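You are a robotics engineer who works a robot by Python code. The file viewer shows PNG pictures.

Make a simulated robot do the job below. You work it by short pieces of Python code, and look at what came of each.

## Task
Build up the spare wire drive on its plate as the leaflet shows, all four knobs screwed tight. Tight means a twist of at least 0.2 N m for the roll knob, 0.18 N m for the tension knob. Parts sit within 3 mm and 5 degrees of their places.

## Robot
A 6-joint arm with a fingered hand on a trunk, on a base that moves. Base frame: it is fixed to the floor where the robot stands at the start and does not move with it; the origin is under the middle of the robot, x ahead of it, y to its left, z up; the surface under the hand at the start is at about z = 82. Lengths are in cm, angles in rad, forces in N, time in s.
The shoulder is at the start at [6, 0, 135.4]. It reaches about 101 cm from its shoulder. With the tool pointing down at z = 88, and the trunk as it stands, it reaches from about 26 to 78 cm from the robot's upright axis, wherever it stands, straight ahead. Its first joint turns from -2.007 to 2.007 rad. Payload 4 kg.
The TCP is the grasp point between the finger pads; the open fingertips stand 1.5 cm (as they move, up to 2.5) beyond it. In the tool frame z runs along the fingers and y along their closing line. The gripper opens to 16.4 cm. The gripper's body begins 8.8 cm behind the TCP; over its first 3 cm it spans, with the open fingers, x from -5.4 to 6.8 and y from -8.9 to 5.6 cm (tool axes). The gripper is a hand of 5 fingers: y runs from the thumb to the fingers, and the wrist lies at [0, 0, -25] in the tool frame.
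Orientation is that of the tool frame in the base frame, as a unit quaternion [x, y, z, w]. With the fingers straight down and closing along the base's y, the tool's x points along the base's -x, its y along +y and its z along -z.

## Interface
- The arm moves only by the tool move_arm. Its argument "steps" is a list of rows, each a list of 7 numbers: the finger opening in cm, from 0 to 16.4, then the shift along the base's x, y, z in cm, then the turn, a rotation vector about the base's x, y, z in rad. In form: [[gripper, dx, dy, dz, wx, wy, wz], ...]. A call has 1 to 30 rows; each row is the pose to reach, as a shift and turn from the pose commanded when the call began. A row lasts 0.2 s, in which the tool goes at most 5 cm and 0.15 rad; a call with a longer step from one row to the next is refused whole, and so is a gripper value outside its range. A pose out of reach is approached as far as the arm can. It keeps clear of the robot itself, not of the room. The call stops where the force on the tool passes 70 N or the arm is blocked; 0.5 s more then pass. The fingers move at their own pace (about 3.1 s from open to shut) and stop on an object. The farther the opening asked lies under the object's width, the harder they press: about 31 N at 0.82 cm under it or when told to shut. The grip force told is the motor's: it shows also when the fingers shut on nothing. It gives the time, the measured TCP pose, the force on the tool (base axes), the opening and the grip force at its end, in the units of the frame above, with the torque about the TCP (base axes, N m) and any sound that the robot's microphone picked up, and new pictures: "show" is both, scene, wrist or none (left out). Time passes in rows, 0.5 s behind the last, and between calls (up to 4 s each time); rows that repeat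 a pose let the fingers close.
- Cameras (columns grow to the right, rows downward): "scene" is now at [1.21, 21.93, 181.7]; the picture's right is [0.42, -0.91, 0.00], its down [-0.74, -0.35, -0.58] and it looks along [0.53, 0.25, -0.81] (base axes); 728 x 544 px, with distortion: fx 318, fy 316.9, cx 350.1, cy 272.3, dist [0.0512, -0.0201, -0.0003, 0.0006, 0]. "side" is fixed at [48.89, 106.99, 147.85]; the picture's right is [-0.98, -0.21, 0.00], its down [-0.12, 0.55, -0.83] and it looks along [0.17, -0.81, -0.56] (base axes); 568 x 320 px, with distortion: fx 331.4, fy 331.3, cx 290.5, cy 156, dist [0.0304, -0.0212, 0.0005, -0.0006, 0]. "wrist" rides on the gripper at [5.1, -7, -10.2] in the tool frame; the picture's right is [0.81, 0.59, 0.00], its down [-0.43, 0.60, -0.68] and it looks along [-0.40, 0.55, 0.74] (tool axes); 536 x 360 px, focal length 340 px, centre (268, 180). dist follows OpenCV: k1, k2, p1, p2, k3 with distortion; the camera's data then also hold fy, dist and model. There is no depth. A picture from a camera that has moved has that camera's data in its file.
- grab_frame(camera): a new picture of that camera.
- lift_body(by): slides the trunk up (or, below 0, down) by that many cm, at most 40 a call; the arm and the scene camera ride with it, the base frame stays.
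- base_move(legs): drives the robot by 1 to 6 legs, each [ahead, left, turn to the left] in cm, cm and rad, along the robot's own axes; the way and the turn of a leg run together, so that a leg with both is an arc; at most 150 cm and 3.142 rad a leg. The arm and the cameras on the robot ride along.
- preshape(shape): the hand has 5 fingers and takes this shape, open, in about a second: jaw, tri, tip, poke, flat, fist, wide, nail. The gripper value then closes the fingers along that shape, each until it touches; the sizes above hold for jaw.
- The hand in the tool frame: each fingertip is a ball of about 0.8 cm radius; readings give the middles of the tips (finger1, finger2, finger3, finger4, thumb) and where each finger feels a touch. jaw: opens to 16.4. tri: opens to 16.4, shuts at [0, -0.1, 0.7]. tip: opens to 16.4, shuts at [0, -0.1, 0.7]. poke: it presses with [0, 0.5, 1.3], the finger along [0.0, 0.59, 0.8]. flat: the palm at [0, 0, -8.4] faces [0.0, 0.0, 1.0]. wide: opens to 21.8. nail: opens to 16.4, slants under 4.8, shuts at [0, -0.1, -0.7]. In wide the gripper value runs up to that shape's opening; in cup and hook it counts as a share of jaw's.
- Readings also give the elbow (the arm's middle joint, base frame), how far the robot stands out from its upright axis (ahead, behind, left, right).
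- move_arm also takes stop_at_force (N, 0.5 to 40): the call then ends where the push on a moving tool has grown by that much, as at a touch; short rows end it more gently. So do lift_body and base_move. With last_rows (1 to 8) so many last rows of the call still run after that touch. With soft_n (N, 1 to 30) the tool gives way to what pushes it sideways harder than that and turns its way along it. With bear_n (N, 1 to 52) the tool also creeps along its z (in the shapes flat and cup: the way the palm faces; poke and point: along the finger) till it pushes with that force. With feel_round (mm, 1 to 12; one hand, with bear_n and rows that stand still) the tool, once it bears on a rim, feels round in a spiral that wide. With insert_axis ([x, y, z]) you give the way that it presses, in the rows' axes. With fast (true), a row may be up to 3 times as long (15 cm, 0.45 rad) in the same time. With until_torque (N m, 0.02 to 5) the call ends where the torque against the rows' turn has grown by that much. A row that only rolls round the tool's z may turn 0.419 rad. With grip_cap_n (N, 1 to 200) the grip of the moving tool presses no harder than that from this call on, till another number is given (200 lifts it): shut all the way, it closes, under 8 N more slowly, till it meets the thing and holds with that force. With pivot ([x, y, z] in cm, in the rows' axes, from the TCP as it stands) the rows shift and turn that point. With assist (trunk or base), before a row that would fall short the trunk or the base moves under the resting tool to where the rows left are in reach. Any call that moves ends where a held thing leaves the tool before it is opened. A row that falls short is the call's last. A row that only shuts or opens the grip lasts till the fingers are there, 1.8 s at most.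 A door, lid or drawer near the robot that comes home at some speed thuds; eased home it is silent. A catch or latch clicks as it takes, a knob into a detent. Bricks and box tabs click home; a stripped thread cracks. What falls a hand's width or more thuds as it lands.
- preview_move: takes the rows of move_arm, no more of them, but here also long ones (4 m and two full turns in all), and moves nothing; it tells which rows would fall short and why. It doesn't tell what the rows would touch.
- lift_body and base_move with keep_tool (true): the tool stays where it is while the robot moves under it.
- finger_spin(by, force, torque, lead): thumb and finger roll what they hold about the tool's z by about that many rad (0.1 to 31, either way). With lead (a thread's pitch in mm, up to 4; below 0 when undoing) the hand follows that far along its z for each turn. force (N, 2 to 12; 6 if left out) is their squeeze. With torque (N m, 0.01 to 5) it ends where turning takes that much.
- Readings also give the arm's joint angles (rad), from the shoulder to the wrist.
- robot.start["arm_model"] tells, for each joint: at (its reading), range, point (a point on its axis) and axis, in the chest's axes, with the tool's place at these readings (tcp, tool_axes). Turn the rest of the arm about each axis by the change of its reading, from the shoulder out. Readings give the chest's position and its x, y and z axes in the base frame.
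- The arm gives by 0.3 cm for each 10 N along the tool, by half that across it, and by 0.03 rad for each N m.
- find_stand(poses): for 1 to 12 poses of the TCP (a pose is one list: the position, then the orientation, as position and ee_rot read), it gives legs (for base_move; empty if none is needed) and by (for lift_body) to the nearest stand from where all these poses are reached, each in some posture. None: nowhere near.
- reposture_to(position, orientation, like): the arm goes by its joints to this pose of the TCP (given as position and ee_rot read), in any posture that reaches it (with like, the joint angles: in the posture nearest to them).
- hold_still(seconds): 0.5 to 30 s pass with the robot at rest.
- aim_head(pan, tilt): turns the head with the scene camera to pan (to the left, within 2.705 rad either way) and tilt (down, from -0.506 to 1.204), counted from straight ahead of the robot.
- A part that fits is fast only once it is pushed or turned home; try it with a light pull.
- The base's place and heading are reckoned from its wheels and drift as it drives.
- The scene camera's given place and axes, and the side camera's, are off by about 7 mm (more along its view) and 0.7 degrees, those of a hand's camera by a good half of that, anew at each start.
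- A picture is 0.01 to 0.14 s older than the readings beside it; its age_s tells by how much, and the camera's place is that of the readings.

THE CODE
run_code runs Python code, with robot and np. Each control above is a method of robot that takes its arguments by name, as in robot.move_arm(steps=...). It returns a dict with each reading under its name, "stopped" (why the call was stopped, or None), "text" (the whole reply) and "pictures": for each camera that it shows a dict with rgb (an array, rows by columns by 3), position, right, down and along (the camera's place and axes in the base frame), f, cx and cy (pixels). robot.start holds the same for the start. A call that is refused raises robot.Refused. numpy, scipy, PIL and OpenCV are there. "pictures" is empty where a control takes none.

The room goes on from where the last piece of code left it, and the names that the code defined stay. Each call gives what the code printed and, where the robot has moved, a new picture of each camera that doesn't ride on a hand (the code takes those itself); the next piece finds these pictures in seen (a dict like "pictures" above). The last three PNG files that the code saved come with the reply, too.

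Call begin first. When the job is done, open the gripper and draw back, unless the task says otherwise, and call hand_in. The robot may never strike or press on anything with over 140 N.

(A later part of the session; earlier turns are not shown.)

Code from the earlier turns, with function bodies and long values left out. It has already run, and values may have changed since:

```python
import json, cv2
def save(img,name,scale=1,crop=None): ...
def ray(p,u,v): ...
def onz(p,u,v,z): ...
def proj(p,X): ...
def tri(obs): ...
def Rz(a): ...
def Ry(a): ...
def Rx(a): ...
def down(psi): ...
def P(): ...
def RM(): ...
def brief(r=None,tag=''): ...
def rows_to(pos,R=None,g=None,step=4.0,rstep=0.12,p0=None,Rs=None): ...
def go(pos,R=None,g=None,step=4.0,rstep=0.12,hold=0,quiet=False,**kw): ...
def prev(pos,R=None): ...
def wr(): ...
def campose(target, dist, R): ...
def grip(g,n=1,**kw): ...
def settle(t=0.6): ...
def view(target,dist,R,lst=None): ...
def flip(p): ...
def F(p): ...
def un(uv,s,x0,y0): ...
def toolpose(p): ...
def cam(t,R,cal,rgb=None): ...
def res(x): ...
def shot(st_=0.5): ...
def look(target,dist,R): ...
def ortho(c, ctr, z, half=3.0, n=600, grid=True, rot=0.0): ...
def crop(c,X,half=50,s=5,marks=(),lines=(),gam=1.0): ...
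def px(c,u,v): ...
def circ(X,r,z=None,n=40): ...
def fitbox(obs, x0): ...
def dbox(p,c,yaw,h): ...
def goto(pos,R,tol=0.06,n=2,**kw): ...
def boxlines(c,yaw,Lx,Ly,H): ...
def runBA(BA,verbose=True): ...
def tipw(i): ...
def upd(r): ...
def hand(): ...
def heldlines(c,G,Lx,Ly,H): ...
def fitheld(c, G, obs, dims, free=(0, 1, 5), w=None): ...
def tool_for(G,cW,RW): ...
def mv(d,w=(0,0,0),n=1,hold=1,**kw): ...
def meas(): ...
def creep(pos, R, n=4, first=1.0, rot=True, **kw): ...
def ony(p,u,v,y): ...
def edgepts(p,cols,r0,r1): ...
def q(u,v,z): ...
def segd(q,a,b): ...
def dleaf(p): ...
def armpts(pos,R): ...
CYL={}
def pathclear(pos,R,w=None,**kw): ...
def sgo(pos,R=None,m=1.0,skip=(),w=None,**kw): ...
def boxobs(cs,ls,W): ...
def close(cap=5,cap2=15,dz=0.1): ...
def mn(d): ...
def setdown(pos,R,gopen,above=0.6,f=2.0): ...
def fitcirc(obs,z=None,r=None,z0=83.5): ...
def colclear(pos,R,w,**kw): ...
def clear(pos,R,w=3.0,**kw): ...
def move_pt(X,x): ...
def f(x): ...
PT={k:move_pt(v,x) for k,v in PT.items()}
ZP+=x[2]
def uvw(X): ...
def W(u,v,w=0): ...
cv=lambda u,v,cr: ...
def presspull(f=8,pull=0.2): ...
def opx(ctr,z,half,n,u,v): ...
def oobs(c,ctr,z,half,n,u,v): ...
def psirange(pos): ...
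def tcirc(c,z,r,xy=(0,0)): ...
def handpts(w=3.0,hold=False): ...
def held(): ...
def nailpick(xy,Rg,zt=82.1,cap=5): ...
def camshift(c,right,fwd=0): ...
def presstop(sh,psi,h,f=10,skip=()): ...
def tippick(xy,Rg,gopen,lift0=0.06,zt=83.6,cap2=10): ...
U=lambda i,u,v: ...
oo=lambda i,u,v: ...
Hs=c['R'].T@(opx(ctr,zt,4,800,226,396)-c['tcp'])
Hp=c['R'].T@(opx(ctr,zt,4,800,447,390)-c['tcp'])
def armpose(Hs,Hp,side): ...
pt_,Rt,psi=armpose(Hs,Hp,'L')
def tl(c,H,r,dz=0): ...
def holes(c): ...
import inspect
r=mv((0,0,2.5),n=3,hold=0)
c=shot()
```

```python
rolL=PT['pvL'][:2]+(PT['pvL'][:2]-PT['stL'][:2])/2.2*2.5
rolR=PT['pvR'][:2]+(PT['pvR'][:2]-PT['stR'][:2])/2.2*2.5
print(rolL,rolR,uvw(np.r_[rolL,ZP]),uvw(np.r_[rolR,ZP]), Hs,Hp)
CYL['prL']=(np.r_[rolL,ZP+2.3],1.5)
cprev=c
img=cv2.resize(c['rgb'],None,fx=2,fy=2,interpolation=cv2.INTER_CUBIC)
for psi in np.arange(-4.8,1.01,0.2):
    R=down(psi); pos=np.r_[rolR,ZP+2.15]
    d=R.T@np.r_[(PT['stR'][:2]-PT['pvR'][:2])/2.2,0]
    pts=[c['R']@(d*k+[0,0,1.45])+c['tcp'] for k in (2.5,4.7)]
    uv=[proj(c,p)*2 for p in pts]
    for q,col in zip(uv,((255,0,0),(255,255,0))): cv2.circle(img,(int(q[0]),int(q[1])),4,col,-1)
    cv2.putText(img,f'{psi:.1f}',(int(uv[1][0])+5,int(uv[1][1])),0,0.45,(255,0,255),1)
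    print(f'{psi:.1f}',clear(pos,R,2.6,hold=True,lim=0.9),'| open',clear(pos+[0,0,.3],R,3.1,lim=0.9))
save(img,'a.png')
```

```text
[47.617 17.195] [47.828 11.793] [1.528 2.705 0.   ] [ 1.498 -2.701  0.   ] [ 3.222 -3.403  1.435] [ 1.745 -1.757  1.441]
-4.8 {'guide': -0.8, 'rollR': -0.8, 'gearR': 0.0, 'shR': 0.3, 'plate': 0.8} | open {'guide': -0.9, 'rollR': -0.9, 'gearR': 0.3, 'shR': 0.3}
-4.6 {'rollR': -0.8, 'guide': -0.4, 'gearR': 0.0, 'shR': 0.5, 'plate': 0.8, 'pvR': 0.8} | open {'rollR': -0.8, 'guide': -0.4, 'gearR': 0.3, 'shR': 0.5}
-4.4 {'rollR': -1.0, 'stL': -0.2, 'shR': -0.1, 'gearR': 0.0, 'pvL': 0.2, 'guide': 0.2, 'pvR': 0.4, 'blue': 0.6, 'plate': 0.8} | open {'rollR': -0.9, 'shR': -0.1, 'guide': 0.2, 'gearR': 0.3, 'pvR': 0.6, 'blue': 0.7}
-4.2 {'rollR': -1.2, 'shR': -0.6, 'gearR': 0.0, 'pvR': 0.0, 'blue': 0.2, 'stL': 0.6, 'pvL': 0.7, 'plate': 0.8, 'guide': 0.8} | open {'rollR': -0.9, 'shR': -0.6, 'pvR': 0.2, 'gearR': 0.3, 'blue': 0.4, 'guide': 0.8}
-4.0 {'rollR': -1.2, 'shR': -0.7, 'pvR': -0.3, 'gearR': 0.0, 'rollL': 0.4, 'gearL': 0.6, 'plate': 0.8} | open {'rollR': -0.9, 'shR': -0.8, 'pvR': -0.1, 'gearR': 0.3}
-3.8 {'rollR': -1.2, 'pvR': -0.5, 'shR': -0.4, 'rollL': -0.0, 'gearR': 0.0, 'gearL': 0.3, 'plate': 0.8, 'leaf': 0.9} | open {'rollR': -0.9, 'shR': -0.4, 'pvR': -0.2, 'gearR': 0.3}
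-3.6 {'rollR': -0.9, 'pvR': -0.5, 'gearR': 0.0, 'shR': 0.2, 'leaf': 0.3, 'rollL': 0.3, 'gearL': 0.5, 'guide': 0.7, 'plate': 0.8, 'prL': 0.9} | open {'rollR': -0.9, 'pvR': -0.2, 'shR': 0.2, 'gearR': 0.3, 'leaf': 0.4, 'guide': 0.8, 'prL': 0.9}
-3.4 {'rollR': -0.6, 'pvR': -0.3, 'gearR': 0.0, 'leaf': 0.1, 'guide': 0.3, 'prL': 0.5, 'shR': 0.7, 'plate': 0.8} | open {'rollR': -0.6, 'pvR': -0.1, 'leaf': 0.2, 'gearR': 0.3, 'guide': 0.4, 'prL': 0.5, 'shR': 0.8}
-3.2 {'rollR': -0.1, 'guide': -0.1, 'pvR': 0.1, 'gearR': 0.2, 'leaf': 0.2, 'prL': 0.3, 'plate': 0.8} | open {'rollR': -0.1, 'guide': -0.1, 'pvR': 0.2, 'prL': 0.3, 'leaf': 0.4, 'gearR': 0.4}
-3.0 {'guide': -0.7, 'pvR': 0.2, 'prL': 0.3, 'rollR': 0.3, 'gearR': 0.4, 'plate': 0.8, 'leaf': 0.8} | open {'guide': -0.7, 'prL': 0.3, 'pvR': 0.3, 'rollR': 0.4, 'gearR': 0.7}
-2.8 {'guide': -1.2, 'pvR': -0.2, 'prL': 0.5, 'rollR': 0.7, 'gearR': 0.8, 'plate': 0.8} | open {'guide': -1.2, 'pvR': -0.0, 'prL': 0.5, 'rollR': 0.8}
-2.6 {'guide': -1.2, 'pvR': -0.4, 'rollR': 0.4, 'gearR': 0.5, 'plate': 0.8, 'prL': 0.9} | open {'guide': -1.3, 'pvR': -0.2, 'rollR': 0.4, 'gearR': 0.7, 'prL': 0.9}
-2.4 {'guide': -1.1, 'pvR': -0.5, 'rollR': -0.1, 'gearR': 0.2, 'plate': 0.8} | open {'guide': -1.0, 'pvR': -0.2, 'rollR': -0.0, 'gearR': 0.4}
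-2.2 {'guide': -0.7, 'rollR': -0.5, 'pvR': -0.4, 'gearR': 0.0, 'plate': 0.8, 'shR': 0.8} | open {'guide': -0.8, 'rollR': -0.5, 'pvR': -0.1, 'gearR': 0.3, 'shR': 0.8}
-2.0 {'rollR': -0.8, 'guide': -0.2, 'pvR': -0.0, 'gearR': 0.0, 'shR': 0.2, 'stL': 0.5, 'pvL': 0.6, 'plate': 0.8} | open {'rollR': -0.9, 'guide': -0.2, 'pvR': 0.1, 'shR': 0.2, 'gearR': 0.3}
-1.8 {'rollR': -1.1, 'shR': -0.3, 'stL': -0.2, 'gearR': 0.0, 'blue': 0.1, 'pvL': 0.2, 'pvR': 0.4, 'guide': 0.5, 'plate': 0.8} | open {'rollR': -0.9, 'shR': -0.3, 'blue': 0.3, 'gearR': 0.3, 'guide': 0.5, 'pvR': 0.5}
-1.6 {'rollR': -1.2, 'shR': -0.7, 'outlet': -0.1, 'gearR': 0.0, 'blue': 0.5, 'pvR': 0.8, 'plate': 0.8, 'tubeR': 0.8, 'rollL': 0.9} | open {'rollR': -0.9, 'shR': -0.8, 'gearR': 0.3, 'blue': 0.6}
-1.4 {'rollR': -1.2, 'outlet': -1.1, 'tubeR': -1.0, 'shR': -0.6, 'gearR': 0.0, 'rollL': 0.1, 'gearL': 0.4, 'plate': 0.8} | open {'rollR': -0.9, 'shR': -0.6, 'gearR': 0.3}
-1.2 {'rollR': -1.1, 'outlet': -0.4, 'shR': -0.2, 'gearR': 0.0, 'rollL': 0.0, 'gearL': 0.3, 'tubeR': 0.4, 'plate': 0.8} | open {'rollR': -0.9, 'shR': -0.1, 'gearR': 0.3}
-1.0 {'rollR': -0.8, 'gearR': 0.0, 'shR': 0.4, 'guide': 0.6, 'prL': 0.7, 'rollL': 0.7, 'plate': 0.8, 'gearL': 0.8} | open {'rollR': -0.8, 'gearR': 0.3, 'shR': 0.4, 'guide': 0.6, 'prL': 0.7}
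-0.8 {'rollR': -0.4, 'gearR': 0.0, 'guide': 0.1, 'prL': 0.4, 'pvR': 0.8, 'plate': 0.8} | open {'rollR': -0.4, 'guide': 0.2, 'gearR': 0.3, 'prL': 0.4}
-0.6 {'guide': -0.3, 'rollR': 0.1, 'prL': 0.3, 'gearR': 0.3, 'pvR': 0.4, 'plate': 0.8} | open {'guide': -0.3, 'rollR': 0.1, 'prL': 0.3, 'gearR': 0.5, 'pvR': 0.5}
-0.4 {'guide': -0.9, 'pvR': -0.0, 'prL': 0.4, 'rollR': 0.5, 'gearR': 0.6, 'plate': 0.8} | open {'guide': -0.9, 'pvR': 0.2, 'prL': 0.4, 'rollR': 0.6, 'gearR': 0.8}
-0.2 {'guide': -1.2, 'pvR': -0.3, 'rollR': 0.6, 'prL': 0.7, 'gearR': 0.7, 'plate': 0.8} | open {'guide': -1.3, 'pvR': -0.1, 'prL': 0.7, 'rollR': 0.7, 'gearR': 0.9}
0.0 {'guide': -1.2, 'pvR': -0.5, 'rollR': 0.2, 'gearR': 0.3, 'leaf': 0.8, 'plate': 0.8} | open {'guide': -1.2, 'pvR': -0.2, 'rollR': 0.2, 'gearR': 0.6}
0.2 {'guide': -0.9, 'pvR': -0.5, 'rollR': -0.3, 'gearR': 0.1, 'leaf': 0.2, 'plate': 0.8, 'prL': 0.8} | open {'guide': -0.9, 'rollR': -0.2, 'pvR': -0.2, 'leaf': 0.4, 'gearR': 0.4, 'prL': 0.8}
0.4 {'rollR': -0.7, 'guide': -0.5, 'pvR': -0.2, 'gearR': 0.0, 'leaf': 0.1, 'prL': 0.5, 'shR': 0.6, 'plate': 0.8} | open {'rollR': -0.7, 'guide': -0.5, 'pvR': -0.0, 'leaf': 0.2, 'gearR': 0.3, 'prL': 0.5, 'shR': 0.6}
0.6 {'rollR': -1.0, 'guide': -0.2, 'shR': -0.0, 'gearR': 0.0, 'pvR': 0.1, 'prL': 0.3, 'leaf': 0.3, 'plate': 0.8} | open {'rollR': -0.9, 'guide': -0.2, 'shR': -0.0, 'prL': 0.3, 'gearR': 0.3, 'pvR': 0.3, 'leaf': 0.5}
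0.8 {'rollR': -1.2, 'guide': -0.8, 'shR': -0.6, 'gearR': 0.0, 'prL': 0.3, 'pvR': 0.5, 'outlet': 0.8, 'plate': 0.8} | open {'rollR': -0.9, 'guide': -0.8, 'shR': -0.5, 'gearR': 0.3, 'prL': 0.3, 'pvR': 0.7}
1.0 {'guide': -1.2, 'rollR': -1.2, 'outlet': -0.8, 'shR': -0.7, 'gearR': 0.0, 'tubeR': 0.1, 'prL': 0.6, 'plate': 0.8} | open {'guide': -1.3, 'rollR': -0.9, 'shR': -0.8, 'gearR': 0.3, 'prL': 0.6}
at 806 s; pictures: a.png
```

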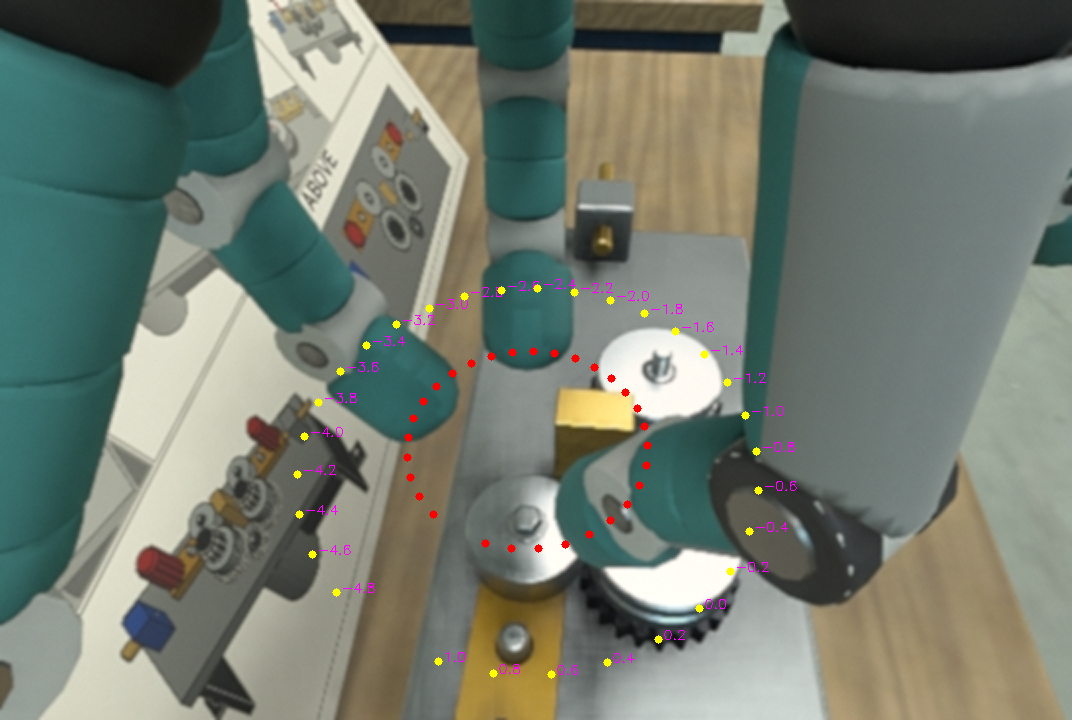

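```python
for psi in (-3.3,-3.25,-3.2,-3.15,-3.1,-3.05,-3.0,-0.7,0.2,0.3,0.4,0.5):
    R=down(psi); pos=np.r_[rolR,ZP+2.2]
    print(psi)
    for dz in (1.0,0.5,0): print('   ',dz,clear(pos+[0,0,dz],R,2.6,hold=True,lim=0.5),'| open',clear(pos+[0,0,dz],R,3.1,lim=0.5))
print(clear(pt_,Rt,2.6,hold=True,lim=0.5))
```

```text
-3.3
    1.0 {'rollR': 0.0, 'guide': 0.1} | open {'rollR': 0.0, 'guide': 0.2}
    0.5 {'rollR': -0.3, 'guide': 0.1, 'pvR': 0.3, 'leaf': 0.4} | open {'rollR': -0.3, 'guide': 0.2, 'pvR': 0.3, 'leaf': 0.4, 'prL': 0.5}
    0 {'rollR': -0.3, 'pvR': -0.1, 'gearR': 0.1, 'guide': 0.1, 'leaf': 0.1, 'prL': 0.4} | open {'rollR': -0.3, 'pvR': -0.1, 'gearR': 0.1, 'leaf': 0.1, 'guide': 0.2, 'prL': 0.2}
-3.25
    1.0 {'guide': 0.0, 'rollR': 0.1} | open {'guide': 0.1, 'rollR': 0.1}
    0.5 {'rollR': -0.2, 'guide': 0.0, 'pvR': 0.3, 'leaf': 0.4} | open {'rollR': -0.2, 'guide': 0.1, 'pvR': 0.3, 'leaf': 0.4, 'prL': 0.5}
    0 {'rollR': -0.2, 'pvR': 0.0, 'guide': 0.0, 'gearR': 0.1, 'leaf': 0.2, 'prL': 0.4} | open {'rollR': -0.2, 'pvR': 0.0, 'guide': 0.1, 'gearR': 0.1, 'leaf': 0.2, 'prL': 0.2}
-3.2
    1.0 {'guide': -0.1, 'rollR': 0.2} | open {'guide': -0.1, 'rollR': 0.2}
    0.5 {'guide': -0.1, 'rollR': -0.1, 'pvR': 0.4} | open {'rollR': -0.1, 'guide': -0.1, 'pvR': 0.4, 'prL': 0.4}
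    0 {'rollR': -0.1, 'guide': -0.1, 'pvR': 0.1, 'gearR': 0.2, 'leaf': 0.3, 'prL': 0.3} | open {'rollR': -0.1, 'guide': -0.1, 'pvR': 0.1, 'prL': 0.2, 'gearR': 0.2, 'leaf': 0.3}
-3.15
    1.0 {'guide': -0.2, 'rollR': 0.3} | open {'guide': -0.2, 'rollR': 0.3}
    0.5 {'guide': -0.2, 'rollR': 0.0, 'pvR': 0.5} | open {'guide': -0.2, 'rollR': 0.0, 'prL': 0.4, 'pvR': 0.5}
    0 {'guide': -0.2, 'rollR': 0.0, 'pvR': 0.2, 'gearR': 0.3, 'prL': 0.3, 'leaf': 0.4} | open {'guide': -0.2, 'rollR': 0.0, 'prL': 0.1, 'pvR': 0.2, 'gearR': 0.3, 'leaf': 0.4}
-3.1
    1.0 {'guide': -0.3, 'rollR': 0.3} | open {'guide': -0.3, 'rollR': 0.4}
    0.5 {'guide': -0.4, 'rollR': 0.1} | open {'guide': -0.4, 'rollR': 0.2, 'prL': 0.4}
    0 {'guide': -0.4, 'rollR': 0.1, 'prL': 0.3, 'pvR': 0.3, 'gearR': 0.3} | open {'guide': -0.4, 'prL': 0.1, 'rollR': 0.1, 'pvR': 0.3, 'gearR': 0.3}
-3.05
    1.0 {'guide': -0.4, 'rollR': 0.4} | open {'guide': -0.5, 'rollR': 0.4}
    0.5 {'guide': -0.5, 'rollR': 0.2} | open {'guide': -0.5, 'rollR': 0.3, 'prL': 0.4}
    0 {'guide': -0.5, 'rollR': 0.2, 'pvR': 0.3, 'prL': 0.3, 'gearR': 0.4} | open {'guide': -0.5, 'prL': 0.1, 'rollR': 0.3, 'pvR': 0.3, 'gearR': 0.4}
-3.0
    1.0 {'guide': -0.6} | open {'guide': -0.6}
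    0.5 {'guide': -0.6, 'rollR': 0.3, 'pvR': 0.5} | open {'guide': -0.6, 'rollR': 0.4, 'prL': 0.4, 'pvR': 0.5}
    0 {'guide': -0.7, 'pvR': 0.2, 'prL': 0.3, 'rollR': 0.3, 'gearR': 0.5} | open {'guide': -0.7, 'prL': 0.2, 'pvR': 0.2, 'rollR': 0.4, 'gearR': 0.5}
-0.7
    1.0 {'guide': -0.1, 'rollR': 0.1} | open {'guide': -0.0, 'rollR': 0.1}
    0.5 {'rollR': -0.1, 'guide': -0.1} | open {'rollR': -0.1, 'guide': -0.0, 'prL': 0.4}
    0 {'rollR': -0.1, 'guide': -0.1, 'gearR': 0.2, 'prL': 0.3} | open {'rollR': -0.1, 'guide': -0.0, 'prL': 0.2, 'gearR': 0.2}
0.2
    1.0 {'guide': -0.5, 'rollR': 0.1} | open {'guide': -0.6, 'rollR': 0.1}
    0.5 {'guide': -0.7, 'rollR': -0.2, 'pvR': 0.1, 'leaf': 0.5} | open {'guide': -0.8, 'rollR': -0.2, 'pvR': 0.1, 'leaf': 0.5}
    0 {'guide': -0.9, 'pvR': -0.4, 'rollR': -0.3, 'gearR': 0.1, 'leaf': 0.2} | open {'guide': -1.1, 'pvR': -0.4, 'rollR': -0.2, 'gearR': 0.1, 'leaf': 0.2}
0.3
    1.0 {'guide': -0.4, 'rollR': -0.0} | open {'guide': -0.5, 'rollR': -0.1}
    0.5 {'guide': -0.6, 'rollR': -0.4, 'pvR': 0.1, 'leaf': 0.4} | open {'guide': -0.6, 'rollR': -0.4, 'pvR': 0.1, 'leaf': 0.4}
    0 {'guide': -0.7, 'rollR': -0.5, 'pvR': -0.3, 'gearR': 0.1, 'leaf': 0.1} | open {'guide': -0.8, 'rollR': -0.5, 'pvR': -0.4, 'gearR': 0.1, 'leaf': 0.1}
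0.4
    1.0 {'guide': -0.2, 'rollR': -0.1} | open {'guide': -0.3, 'rollR': -0.1}
    0.5 {'rollR': -0.6, 'guide': -0.4, 'pvR': 0.2, 'leaf': 0.3} | open {'rollR': -0.6, 'guide': -0.5, 'pvR': 0.2, 'leaf': 0.3}
    0 {'rollR': -0.7, 'guide': -0.5, 'pvR': -0.2, 'gearR': 0.1, 'leaf': 0.1, 'prL': 0.5} | open {'rollR': -0.7, 'guide': -0.5, 'pvR': -0.2, 'gearR': 0.1, 'leaf': 0.1, 'prL': 0.3}
0.5
    1.0 {'rollR': -0.1, 'guide': 0.0, 'shR': 0.5} | open {'rollR': -0.1, 'guide': -0.1, 'shR': 0.4}
    0.5 {'rollR': -0.6, 'guide': -0.1, 'pvR': 0.3, 'shR': 0.3, 'leaf': 0.4} | open {'rollR': -0.6, 'guide': -0.2, 'pvR': 0.3, 'shR': 0.3, 'leaf': 0.4, 'prL': 0.5}
    0 {'rollR': -0.8, 'guide': -0.2, 'pvR': -0.0, 'gearR': 0.1, 'leaf': 0.2, 'shR': 0.3, 'prL': 0.4} | open {'rollR': -0.9, 'guide': -0.2, 'pvR': -0.0, 'gearR': 0.1, 'leaf': 0.2, 'prL': 0.2, 'shR': 0.3}
{'prL': -0.3, 'rollL': -0.2, 'guide': -0.2, 'gearL': 0.1}
at 806 s; pictures: none, as the robot has not moved
```

```python
grip(4.2,1)
sgo(np.array([46,18,101.]),down(-2.2),m=0.5)
sgo(np.array([46,36,101.]),down(-1.0))
sgo(np.array([52,52,98.]),down(0.3))
sgo(np.array([60,57.7,89.5]),down(1.25))
brief()
c=shot(); save(c['rgb'],'a.png',2)
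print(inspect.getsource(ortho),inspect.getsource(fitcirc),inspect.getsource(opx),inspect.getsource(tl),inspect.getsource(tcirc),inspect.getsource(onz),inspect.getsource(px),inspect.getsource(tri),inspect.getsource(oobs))
```

```text
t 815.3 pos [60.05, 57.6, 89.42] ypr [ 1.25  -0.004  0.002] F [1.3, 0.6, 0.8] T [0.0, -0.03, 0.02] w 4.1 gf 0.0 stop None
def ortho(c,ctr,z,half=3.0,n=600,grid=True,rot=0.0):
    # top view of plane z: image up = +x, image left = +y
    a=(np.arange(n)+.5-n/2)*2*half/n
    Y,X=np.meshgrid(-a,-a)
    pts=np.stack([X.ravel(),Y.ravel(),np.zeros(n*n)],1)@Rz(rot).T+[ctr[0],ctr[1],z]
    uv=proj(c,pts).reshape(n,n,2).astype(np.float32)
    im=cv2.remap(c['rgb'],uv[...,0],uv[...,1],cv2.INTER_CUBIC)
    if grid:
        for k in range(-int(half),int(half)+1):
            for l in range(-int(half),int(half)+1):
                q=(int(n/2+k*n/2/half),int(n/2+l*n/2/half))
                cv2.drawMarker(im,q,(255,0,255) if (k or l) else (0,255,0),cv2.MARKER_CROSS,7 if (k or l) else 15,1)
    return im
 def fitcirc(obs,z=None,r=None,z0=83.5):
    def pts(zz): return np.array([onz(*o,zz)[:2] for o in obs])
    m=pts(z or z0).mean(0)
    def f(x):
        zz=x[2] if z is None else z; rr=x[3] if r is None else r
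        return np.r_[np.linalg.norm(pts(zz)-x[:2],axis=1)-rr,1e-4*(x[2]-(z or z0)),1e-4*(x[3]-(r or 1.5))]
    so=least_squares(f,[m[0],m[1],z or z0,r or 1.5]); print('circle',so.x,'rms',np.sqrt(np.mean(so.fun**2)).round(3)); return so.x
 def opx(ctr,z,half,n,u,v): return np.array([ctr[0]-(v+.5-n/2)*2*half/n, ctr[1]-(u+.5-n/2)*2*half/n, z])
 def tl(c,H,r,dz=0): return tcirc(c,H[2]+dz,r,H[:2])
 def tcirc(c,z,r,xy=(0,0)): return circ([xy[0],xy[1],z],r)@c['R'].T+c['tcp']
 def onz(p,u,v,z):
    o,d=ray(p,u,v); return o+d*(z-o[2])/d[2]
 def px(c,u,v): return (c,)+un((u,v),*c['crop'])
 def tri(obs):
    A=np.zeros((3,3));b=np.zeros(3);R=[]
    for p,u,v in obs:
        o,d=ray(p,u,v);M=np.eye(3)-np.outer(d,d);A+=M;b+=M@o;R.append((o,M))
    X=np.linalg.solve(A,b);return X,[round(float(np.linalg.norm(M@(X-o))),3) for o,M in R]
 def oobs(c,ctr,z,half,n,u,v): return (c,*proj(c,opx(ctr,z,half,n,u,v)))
at 816 s; pictures: scene, side, a.png
```

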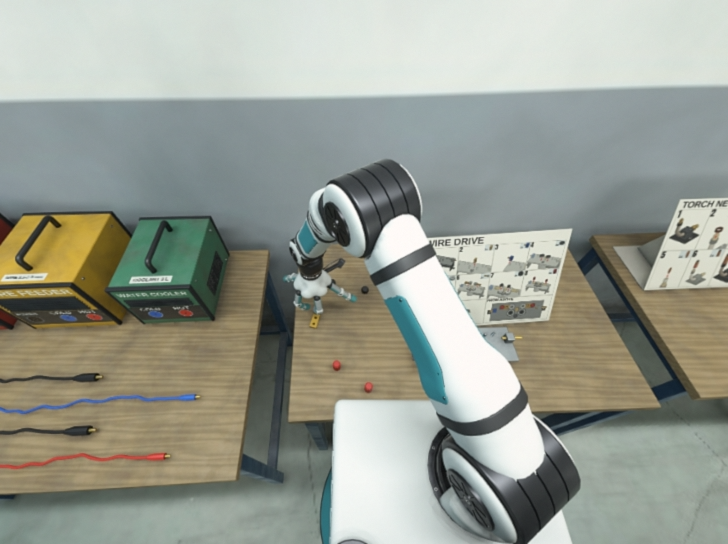

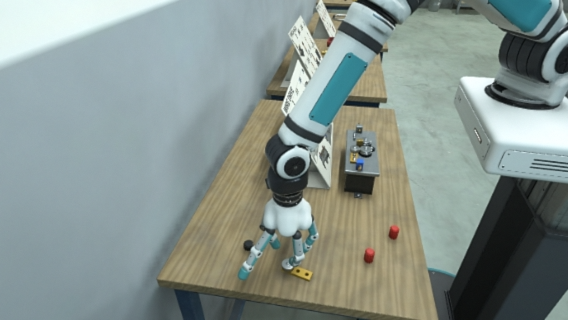

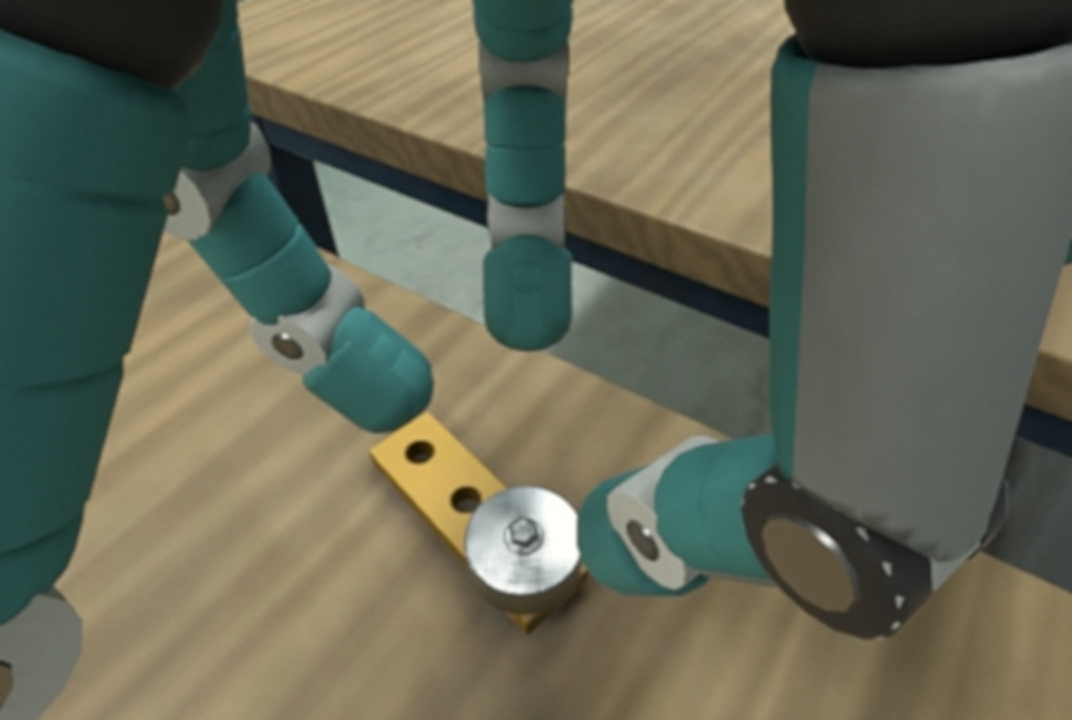

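```python
c1=c
ctr=(58,58)
a=ortho(c1,ctr,82.77,4,800); b=ortho(c1,(60,57.7),84.07,2,800)
save(np.hstack([a,b]),'a.png')
```

```text
at 816 s; pictures: a.png
```

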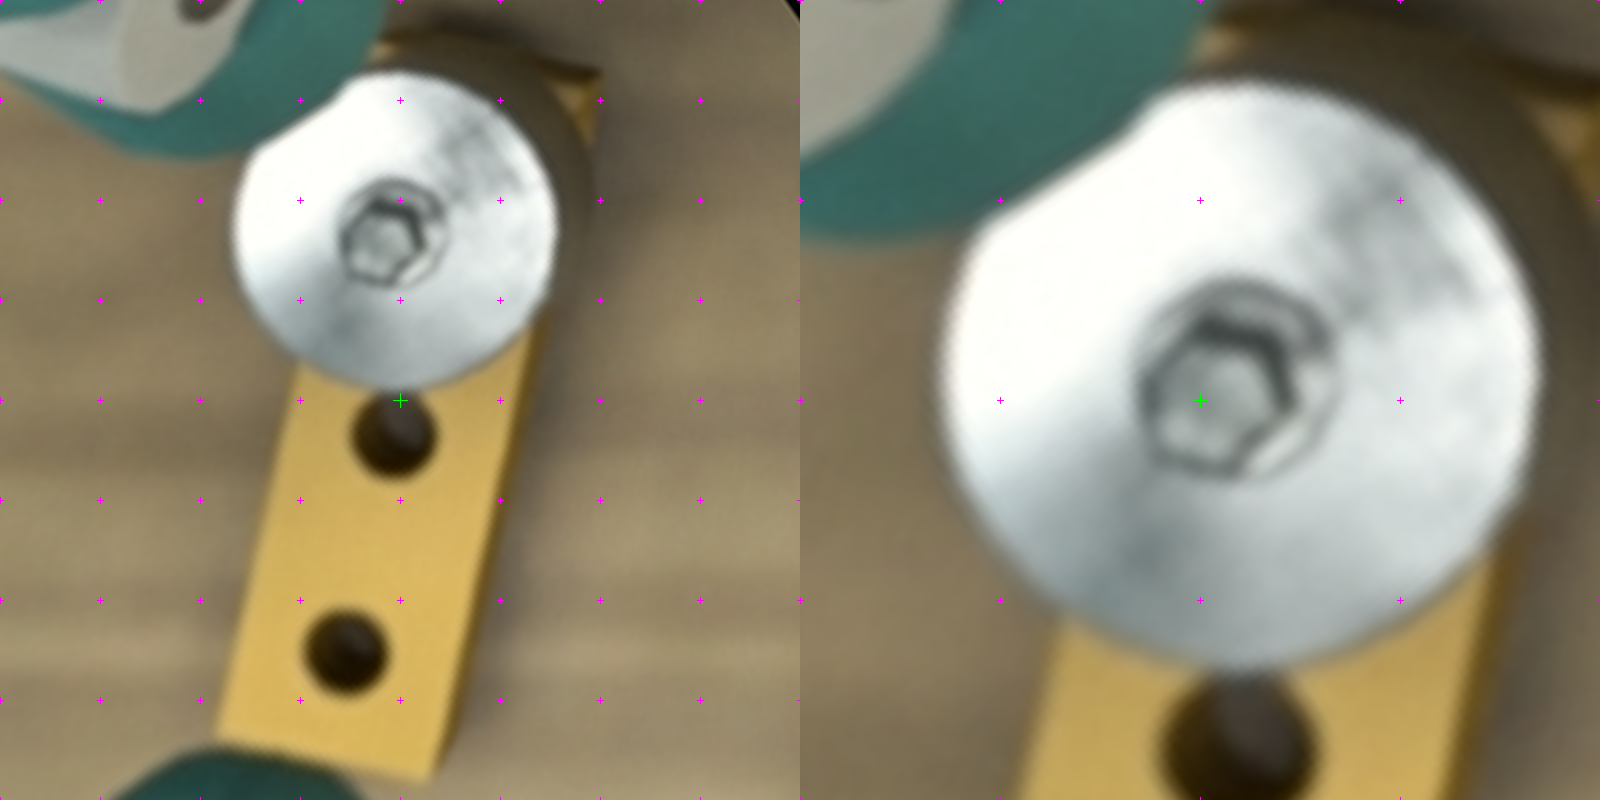

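```python
Rg=down(1.255); pg=np.array([60.12,57.5,84.3])
go(pg+[0,0,2.6],Rg,step=0.6,quiet=True)
creep(pg,Rg,n=5,stop_at_force=3); hand()
c2=shot()
close(5,15,0.0)
c3=shot()
save(np.hstack([c2['rgb'][100:300,150:400],c3['rgb'][100:300,150:400]]),'a.png',3)
```

```text
>> stopped in row 1: the force on the tool changed by as much as was asked; the commanded pose now lies on the row's line, as far along as the tool got
STOP stopped in row 1: the force on the tool changed by as much as was asked; the commanded pose now lies on the row's line, as far along as the tool got
creep end err [-0.047  0.022  0.133] rot mrad [-3.597 -1.809  0.774] F [0.1, -0.7, 1.0]
   tips [[11.08, -3.55, -0.93], [1.71, 2.27, 0.75], [-1.67, 2.25, 0.72], [-11.17, -3.69, -0.98], [0.05, -2.85, 0.71]] touch [None, [1.33, 2.44, 1.62], None, None, None] w 4.13 gf 0.2 meanF None
 t 824.0 pos [60.06, 57.54, 84.37] ypr [ 1.254  0.002 -0.003] F [-0.5, -0.7, 0.3] T [0.04, -0.01, 0.01] w 2.57 gf 4.3 stop None
   tips [[9.97, -3.23, 0.09], [1.32, 1.69, 0.52], [-1.35, 1.73, 0.68], [-9.77, -3.13, -0.05], [0.01, -1.99, 0.67]] touch [None, [0.91, 1.22, 0.67], [-0.83, 1.43, 0.91], None, [0.05, -1.36, 0.65]] w 2.57 gf 4.3 meanF [-0.16, -0.04, 0.77]
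 t 825.1 pos [60.05, 57.54, 84.34] ypr [ 1.254  0.002 -0.003] F [0.3, 0.7, 0.0] T [0.0, 0.02, -0.01] w 2.68 gf 10.7 stop None
   tips [[9.02, -2.84, 0.6], [1.2, 1.6, 0.56], [-1.28, 1.75, 0.68], [-9.04, -2.93, 0.49], [-0.01, -1.95, 0.6]] touch [None, [0.87, 1.22, 0.6], [-0.86, 1.25, 0.8], None, [-0.03, -1.48, 0.59]] w 2.68 gf 10.7 meanF [0.01, 0.27, 0.18]
at 826 s; pictures: scene, side, a.png
```

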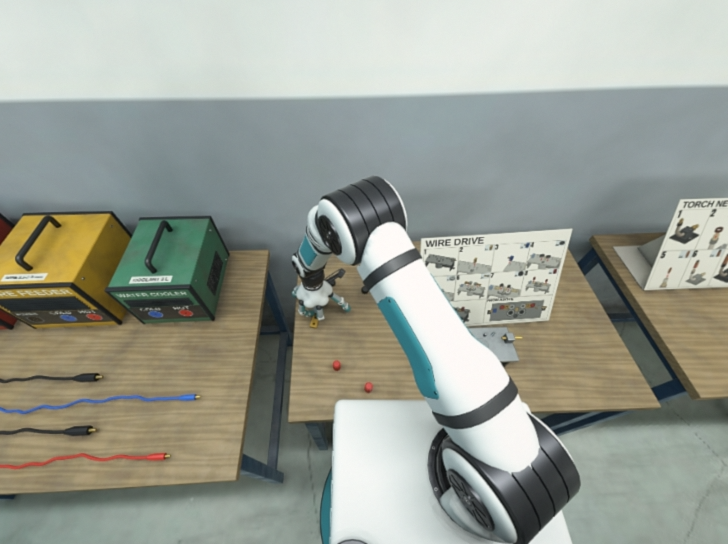

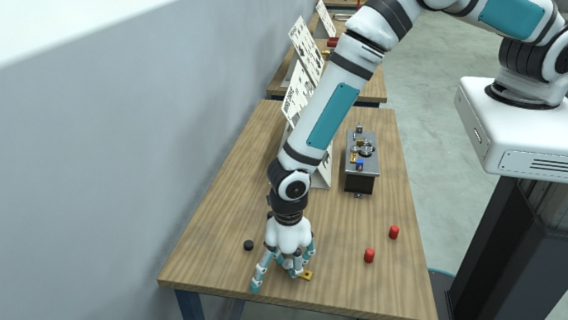

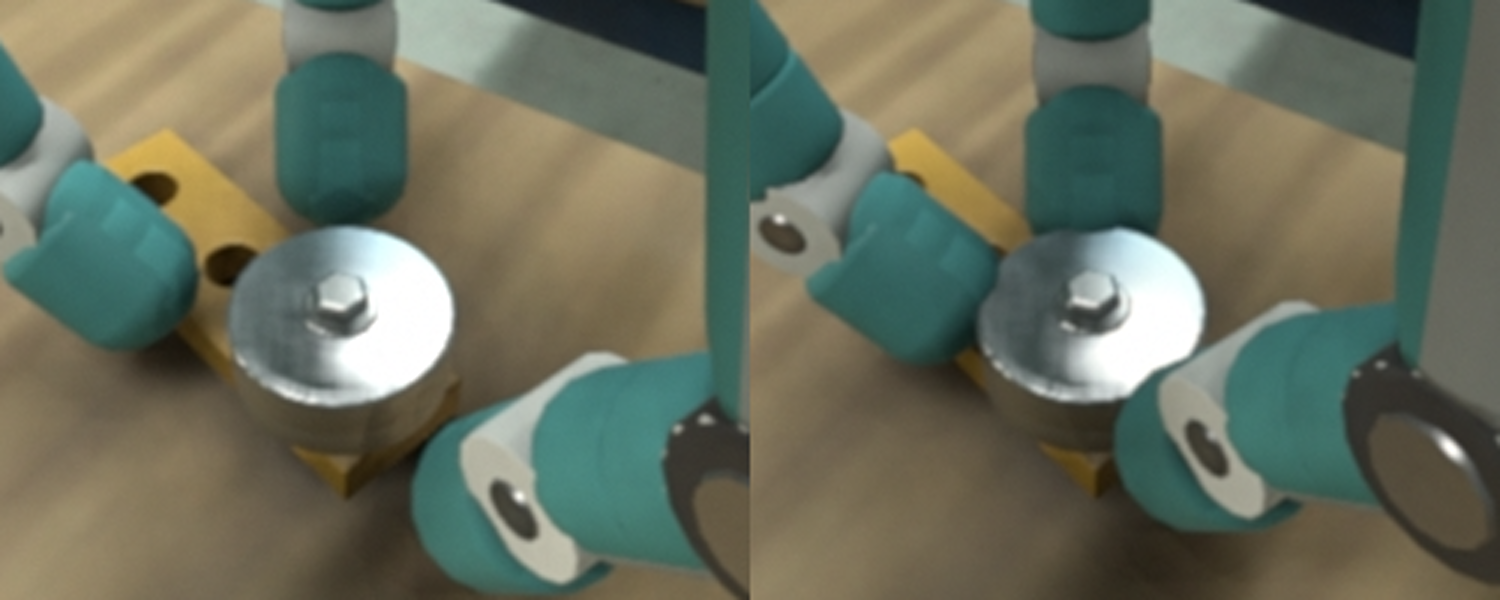

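```python
r=mv((0,0,2.0),n=5,hold=3); brief(); hand(); held()
c4=shot()
def tortho(c,z,ctr=(0,0),half=4,n=800):
    a=(np.arange(n)+.5-n/2)*2*half/n
    X,Y=np.meshgrid(a,a)
    pts=np.stack([X.ravel()+ctr[0],Y.ravel()+ctr[1],np.full(n*n,z)],1)@c['R'].T+c['tcp']
    uv=proj(c,pts).reshape(n,n,2).astype(np.float32)
    im=cv2.remap(c['rgb'],uv[...,0],uv[...,1],cv2.INTER_CUBIC)
    for k in range(-8,9):
        for l in range(-8,9):
            q=(int(round(n/2+(k-ctr[0])*n/2/half)),int(round(n/2+(l-ctr[1])*n/2/half)))
            cv2.drawMarker(im,q,(255,0,255) if (k or l) else (0,255,0),cv2.MARKER_CROSS,7 if (k or l) else 15,1)
    return im
zb=1.6
save(np.hstack([tortho(c2,zb,(0,2.2)),tortho(c4,zb,(0,2.2))]),'a.png')
save(np.hstack([tortho(c2,zb-1.3,(0,0),2),tortho(c4,zb-1.3,(0,0),2)]),'b.png')
```

```text
t 827.3 pos [60.12, 57.45, 86.42] ypr [ 1.254  0.005 -0.004] F [-0.3, 0.3, -0.9] T [-0.01, -0.01, 0.0] w 2.48 gf 15.4 stop None
   tips [[9.02, -2.84, 0.6], [1.2, 1.6, 0.56], [-1.15, 1.64, 0.79], [-8.94, -2.87, 0.47], [0.01, -1.95, 0.58]] touch [None, [0.87, 1.28, 0.63], [-0.93, 1.17, 0.76], None, [0.02, -1.39, 0.52]] w 2.48 gf 15.4 meanF [-0.01, -0.06, -0.84]
at 828 s; pictures: scene, side, a.png, b.png
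```

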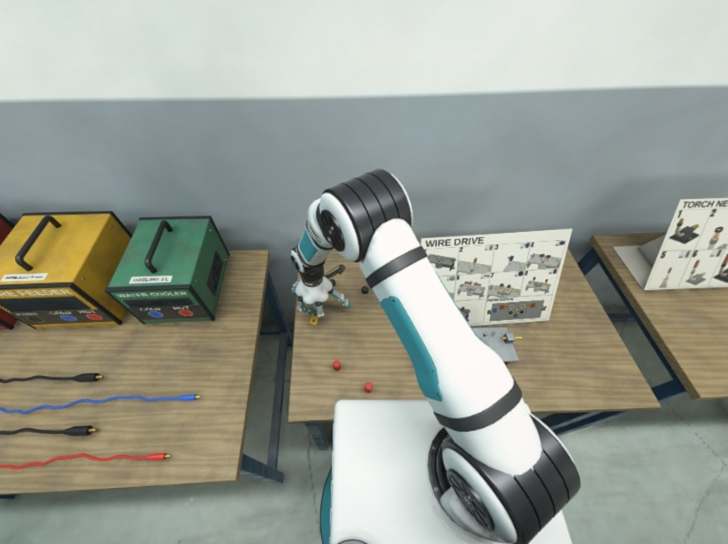

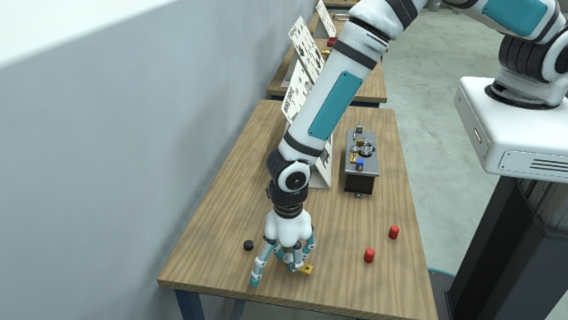

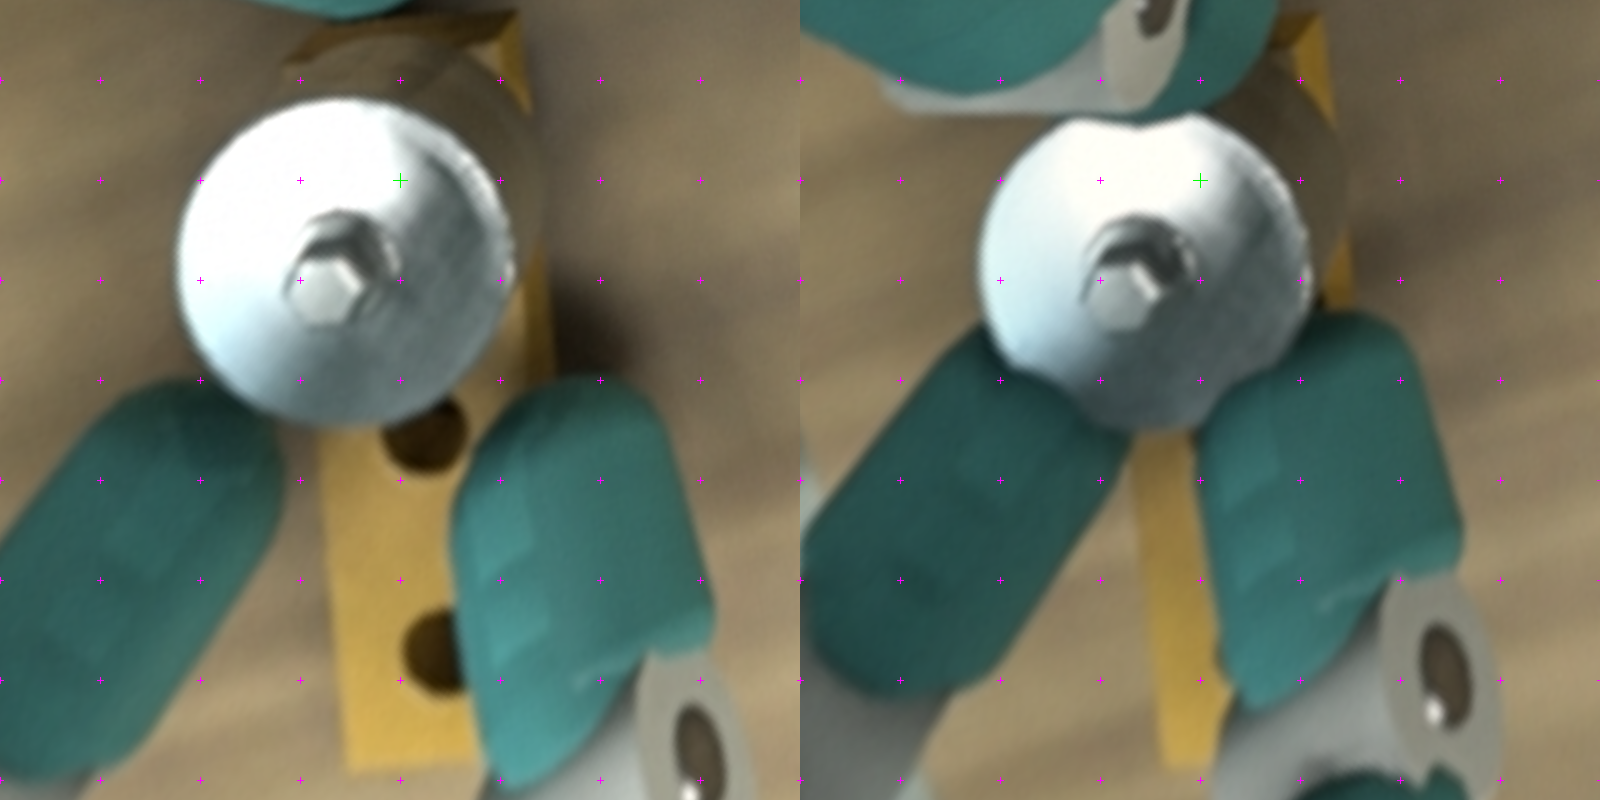

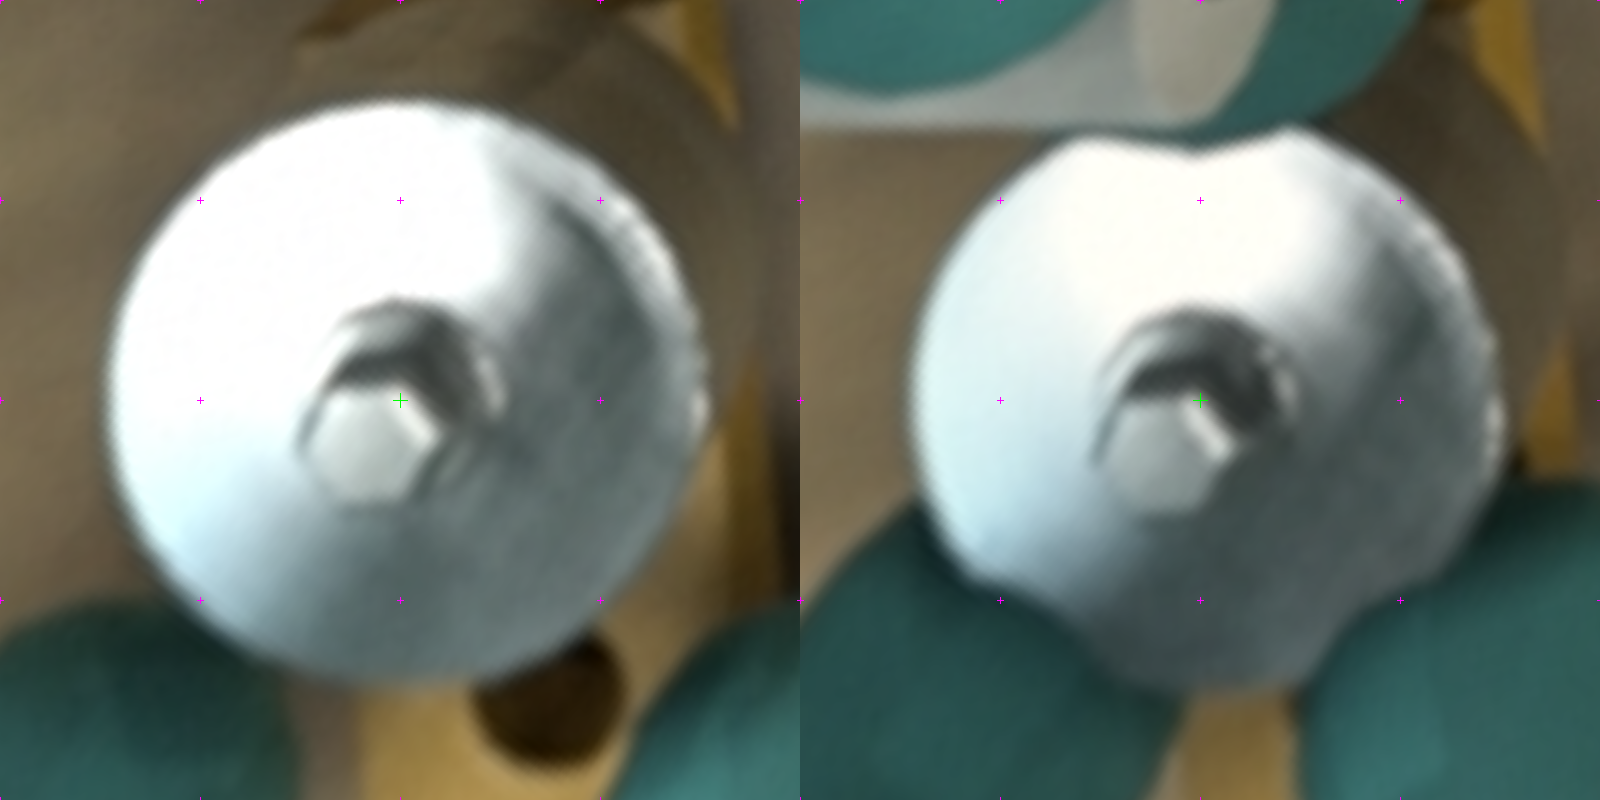

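```python
CYL.pop('arm2'); CYL.pop('arm2b')
side='R'
Hs=np.array([0.54,4.72,1.68]); Hp=np.array([0.30,2.53,1.64])
pt_,Rt,psi=armpose(Hs,Hp,'R'); print(pt_,psi)
if psi>0: psi-=2*np.pi
sgo(np.array([58,56,92.]),down(1.25),step=1.5); held()
sgo(np.array([50,50,100.]),down(0.0),step=1.5,rstep=0.1); held()
sgo(np.array([45,38,101.]),down(-1.5),step=1.5,rstep=0.1); held()
sgo(np.array([45,20,101.]),down(-2.6),step=1.5,rstep=0.1); held()
sgo(np.r_[pt_[:2],100.],Rt,step=1.5,rstep=0.1); held()
go(pt_+[0,0,4.2],Rt,step=0.6); hand()
c5=shot()
save(c5['rgb'],'a.png',2)
save(np.hstack([tortho(k,zb,(0.2,4.8),1.5,500) for k in (c2,c4,c5)]),'b.png')
```

```text
[47.854 11.85  92.853] -3.206323106556919
 t 842.3 pos [47.69, 11.88, 96.99] ypr [ 3.072 -0.    -0.002] F [0.4, 0.4, -0.7] T [0.02, 0.03, -0.04] w 2.55 gf 14.7 stop None
   tips [[9.02, -2.84, 0.6], [1.2, 1.6, 0.56], [-1.26, 1.65, 0.7], [-8.94, -2.87, 0.47], [0.01, -1.95, 0.58]] touch [None, [0.87, 1.12, 0.66], [-0.93, 1.18, 0.73], None, [0.04, -1.45, 0.55]] w 2.55 gf 14.7 meanF None
at 843 s; pictures: scene, side, a.png, b.png
```

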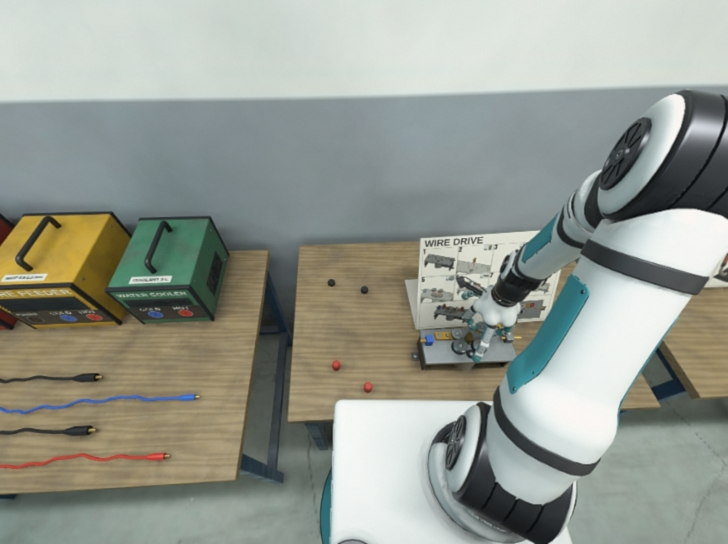

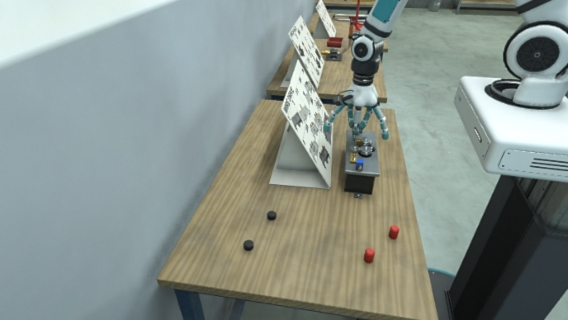

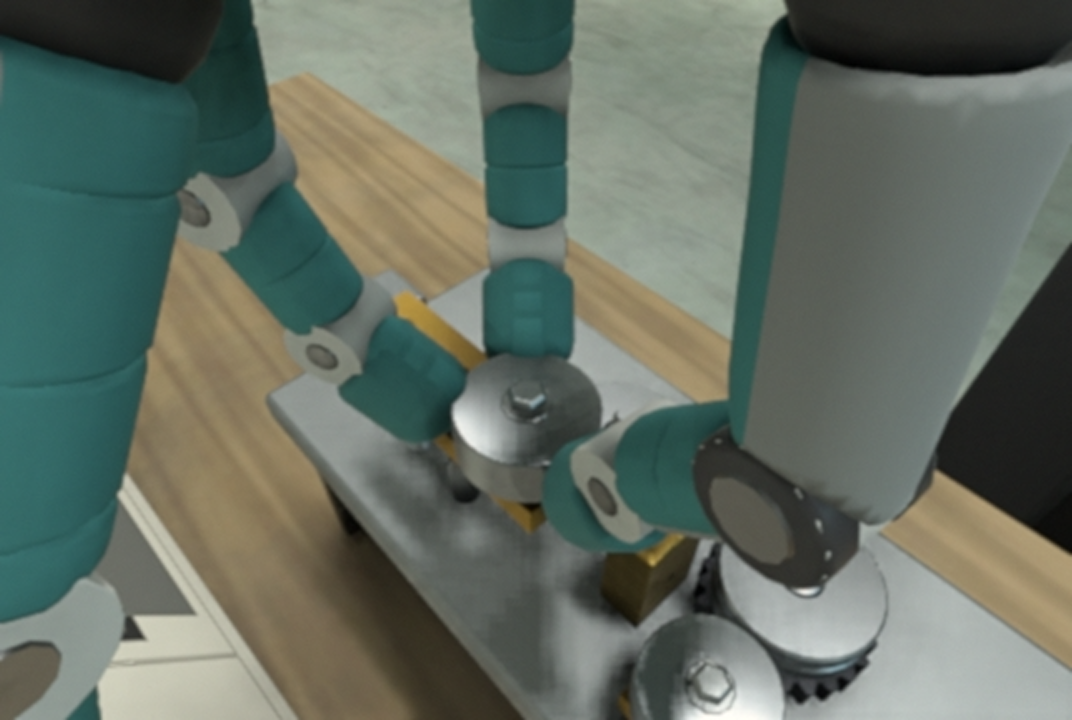

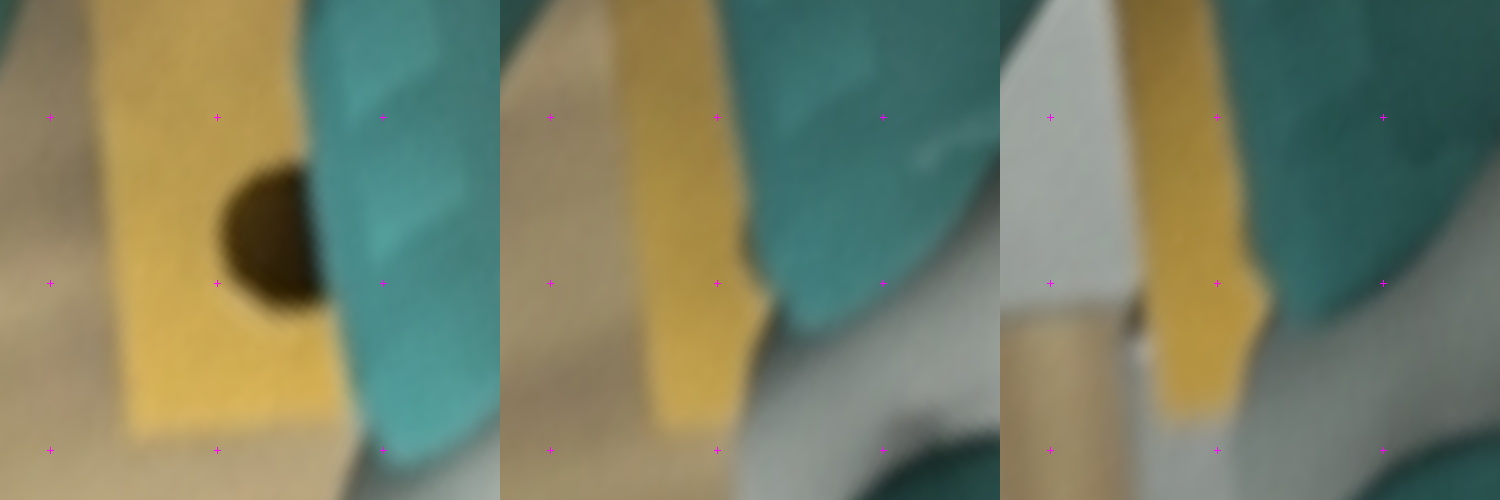

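```python
Hs=np.array([0.557,4.73,1.71]); Hp=np.array([0.307,2.535,1.66])
pt_,Rt,psi=armpose(Hs,Hp,'R'); print(pt_,psi)
creep(pt_+[0,0,3.6],Rt,n=3)
cum=np.zeros(3); views=[]
def rel(d,**kw):
    global cum
    d=np.array(d,float); r=mv(d,n=int(max(1,np.ceil(np.linalg.norm(d)/0.5))),hold=1,**kw); cum=cum+d; return r
ref=[P()-cum]
for d in ((-1.6,0,0),(3.6,1.5,0)):
    print(clear(P()+d,Rt,2.6,hold=True,lim=1.5))
    rel(d); c=shot(); views.append((c,cum.copy())); ref.append(c['tcp']-cum)
print(np.array(ref)-pt_)
ims=[np.vstack([ortho(c,PT[k],PT[k][2],1,400) for k in ('pvR','stR')]) for c,_ in views]
save(np.hstack(ims),'a.png'); save(np.hstack([c['rgb'] for c,_ in views]),'b.png',1.5)
```

```text
[47.858 11.859 92.878] -3.2105761705667057
creep end err [0.06  0.014 0.066] rot mrad [ 1.029  0.705 -1.137] F [0.7, 0.0, -0.9]
{'guide': 1.4}
{'leaf': 0.3}
[[ 0.082  0.041  3.672]
 [-0.043 -0.019  3.623]
 [ 0.102 -0.027  3.682]]
at 850 s; pictures: scene, side, a.png, b.png
```

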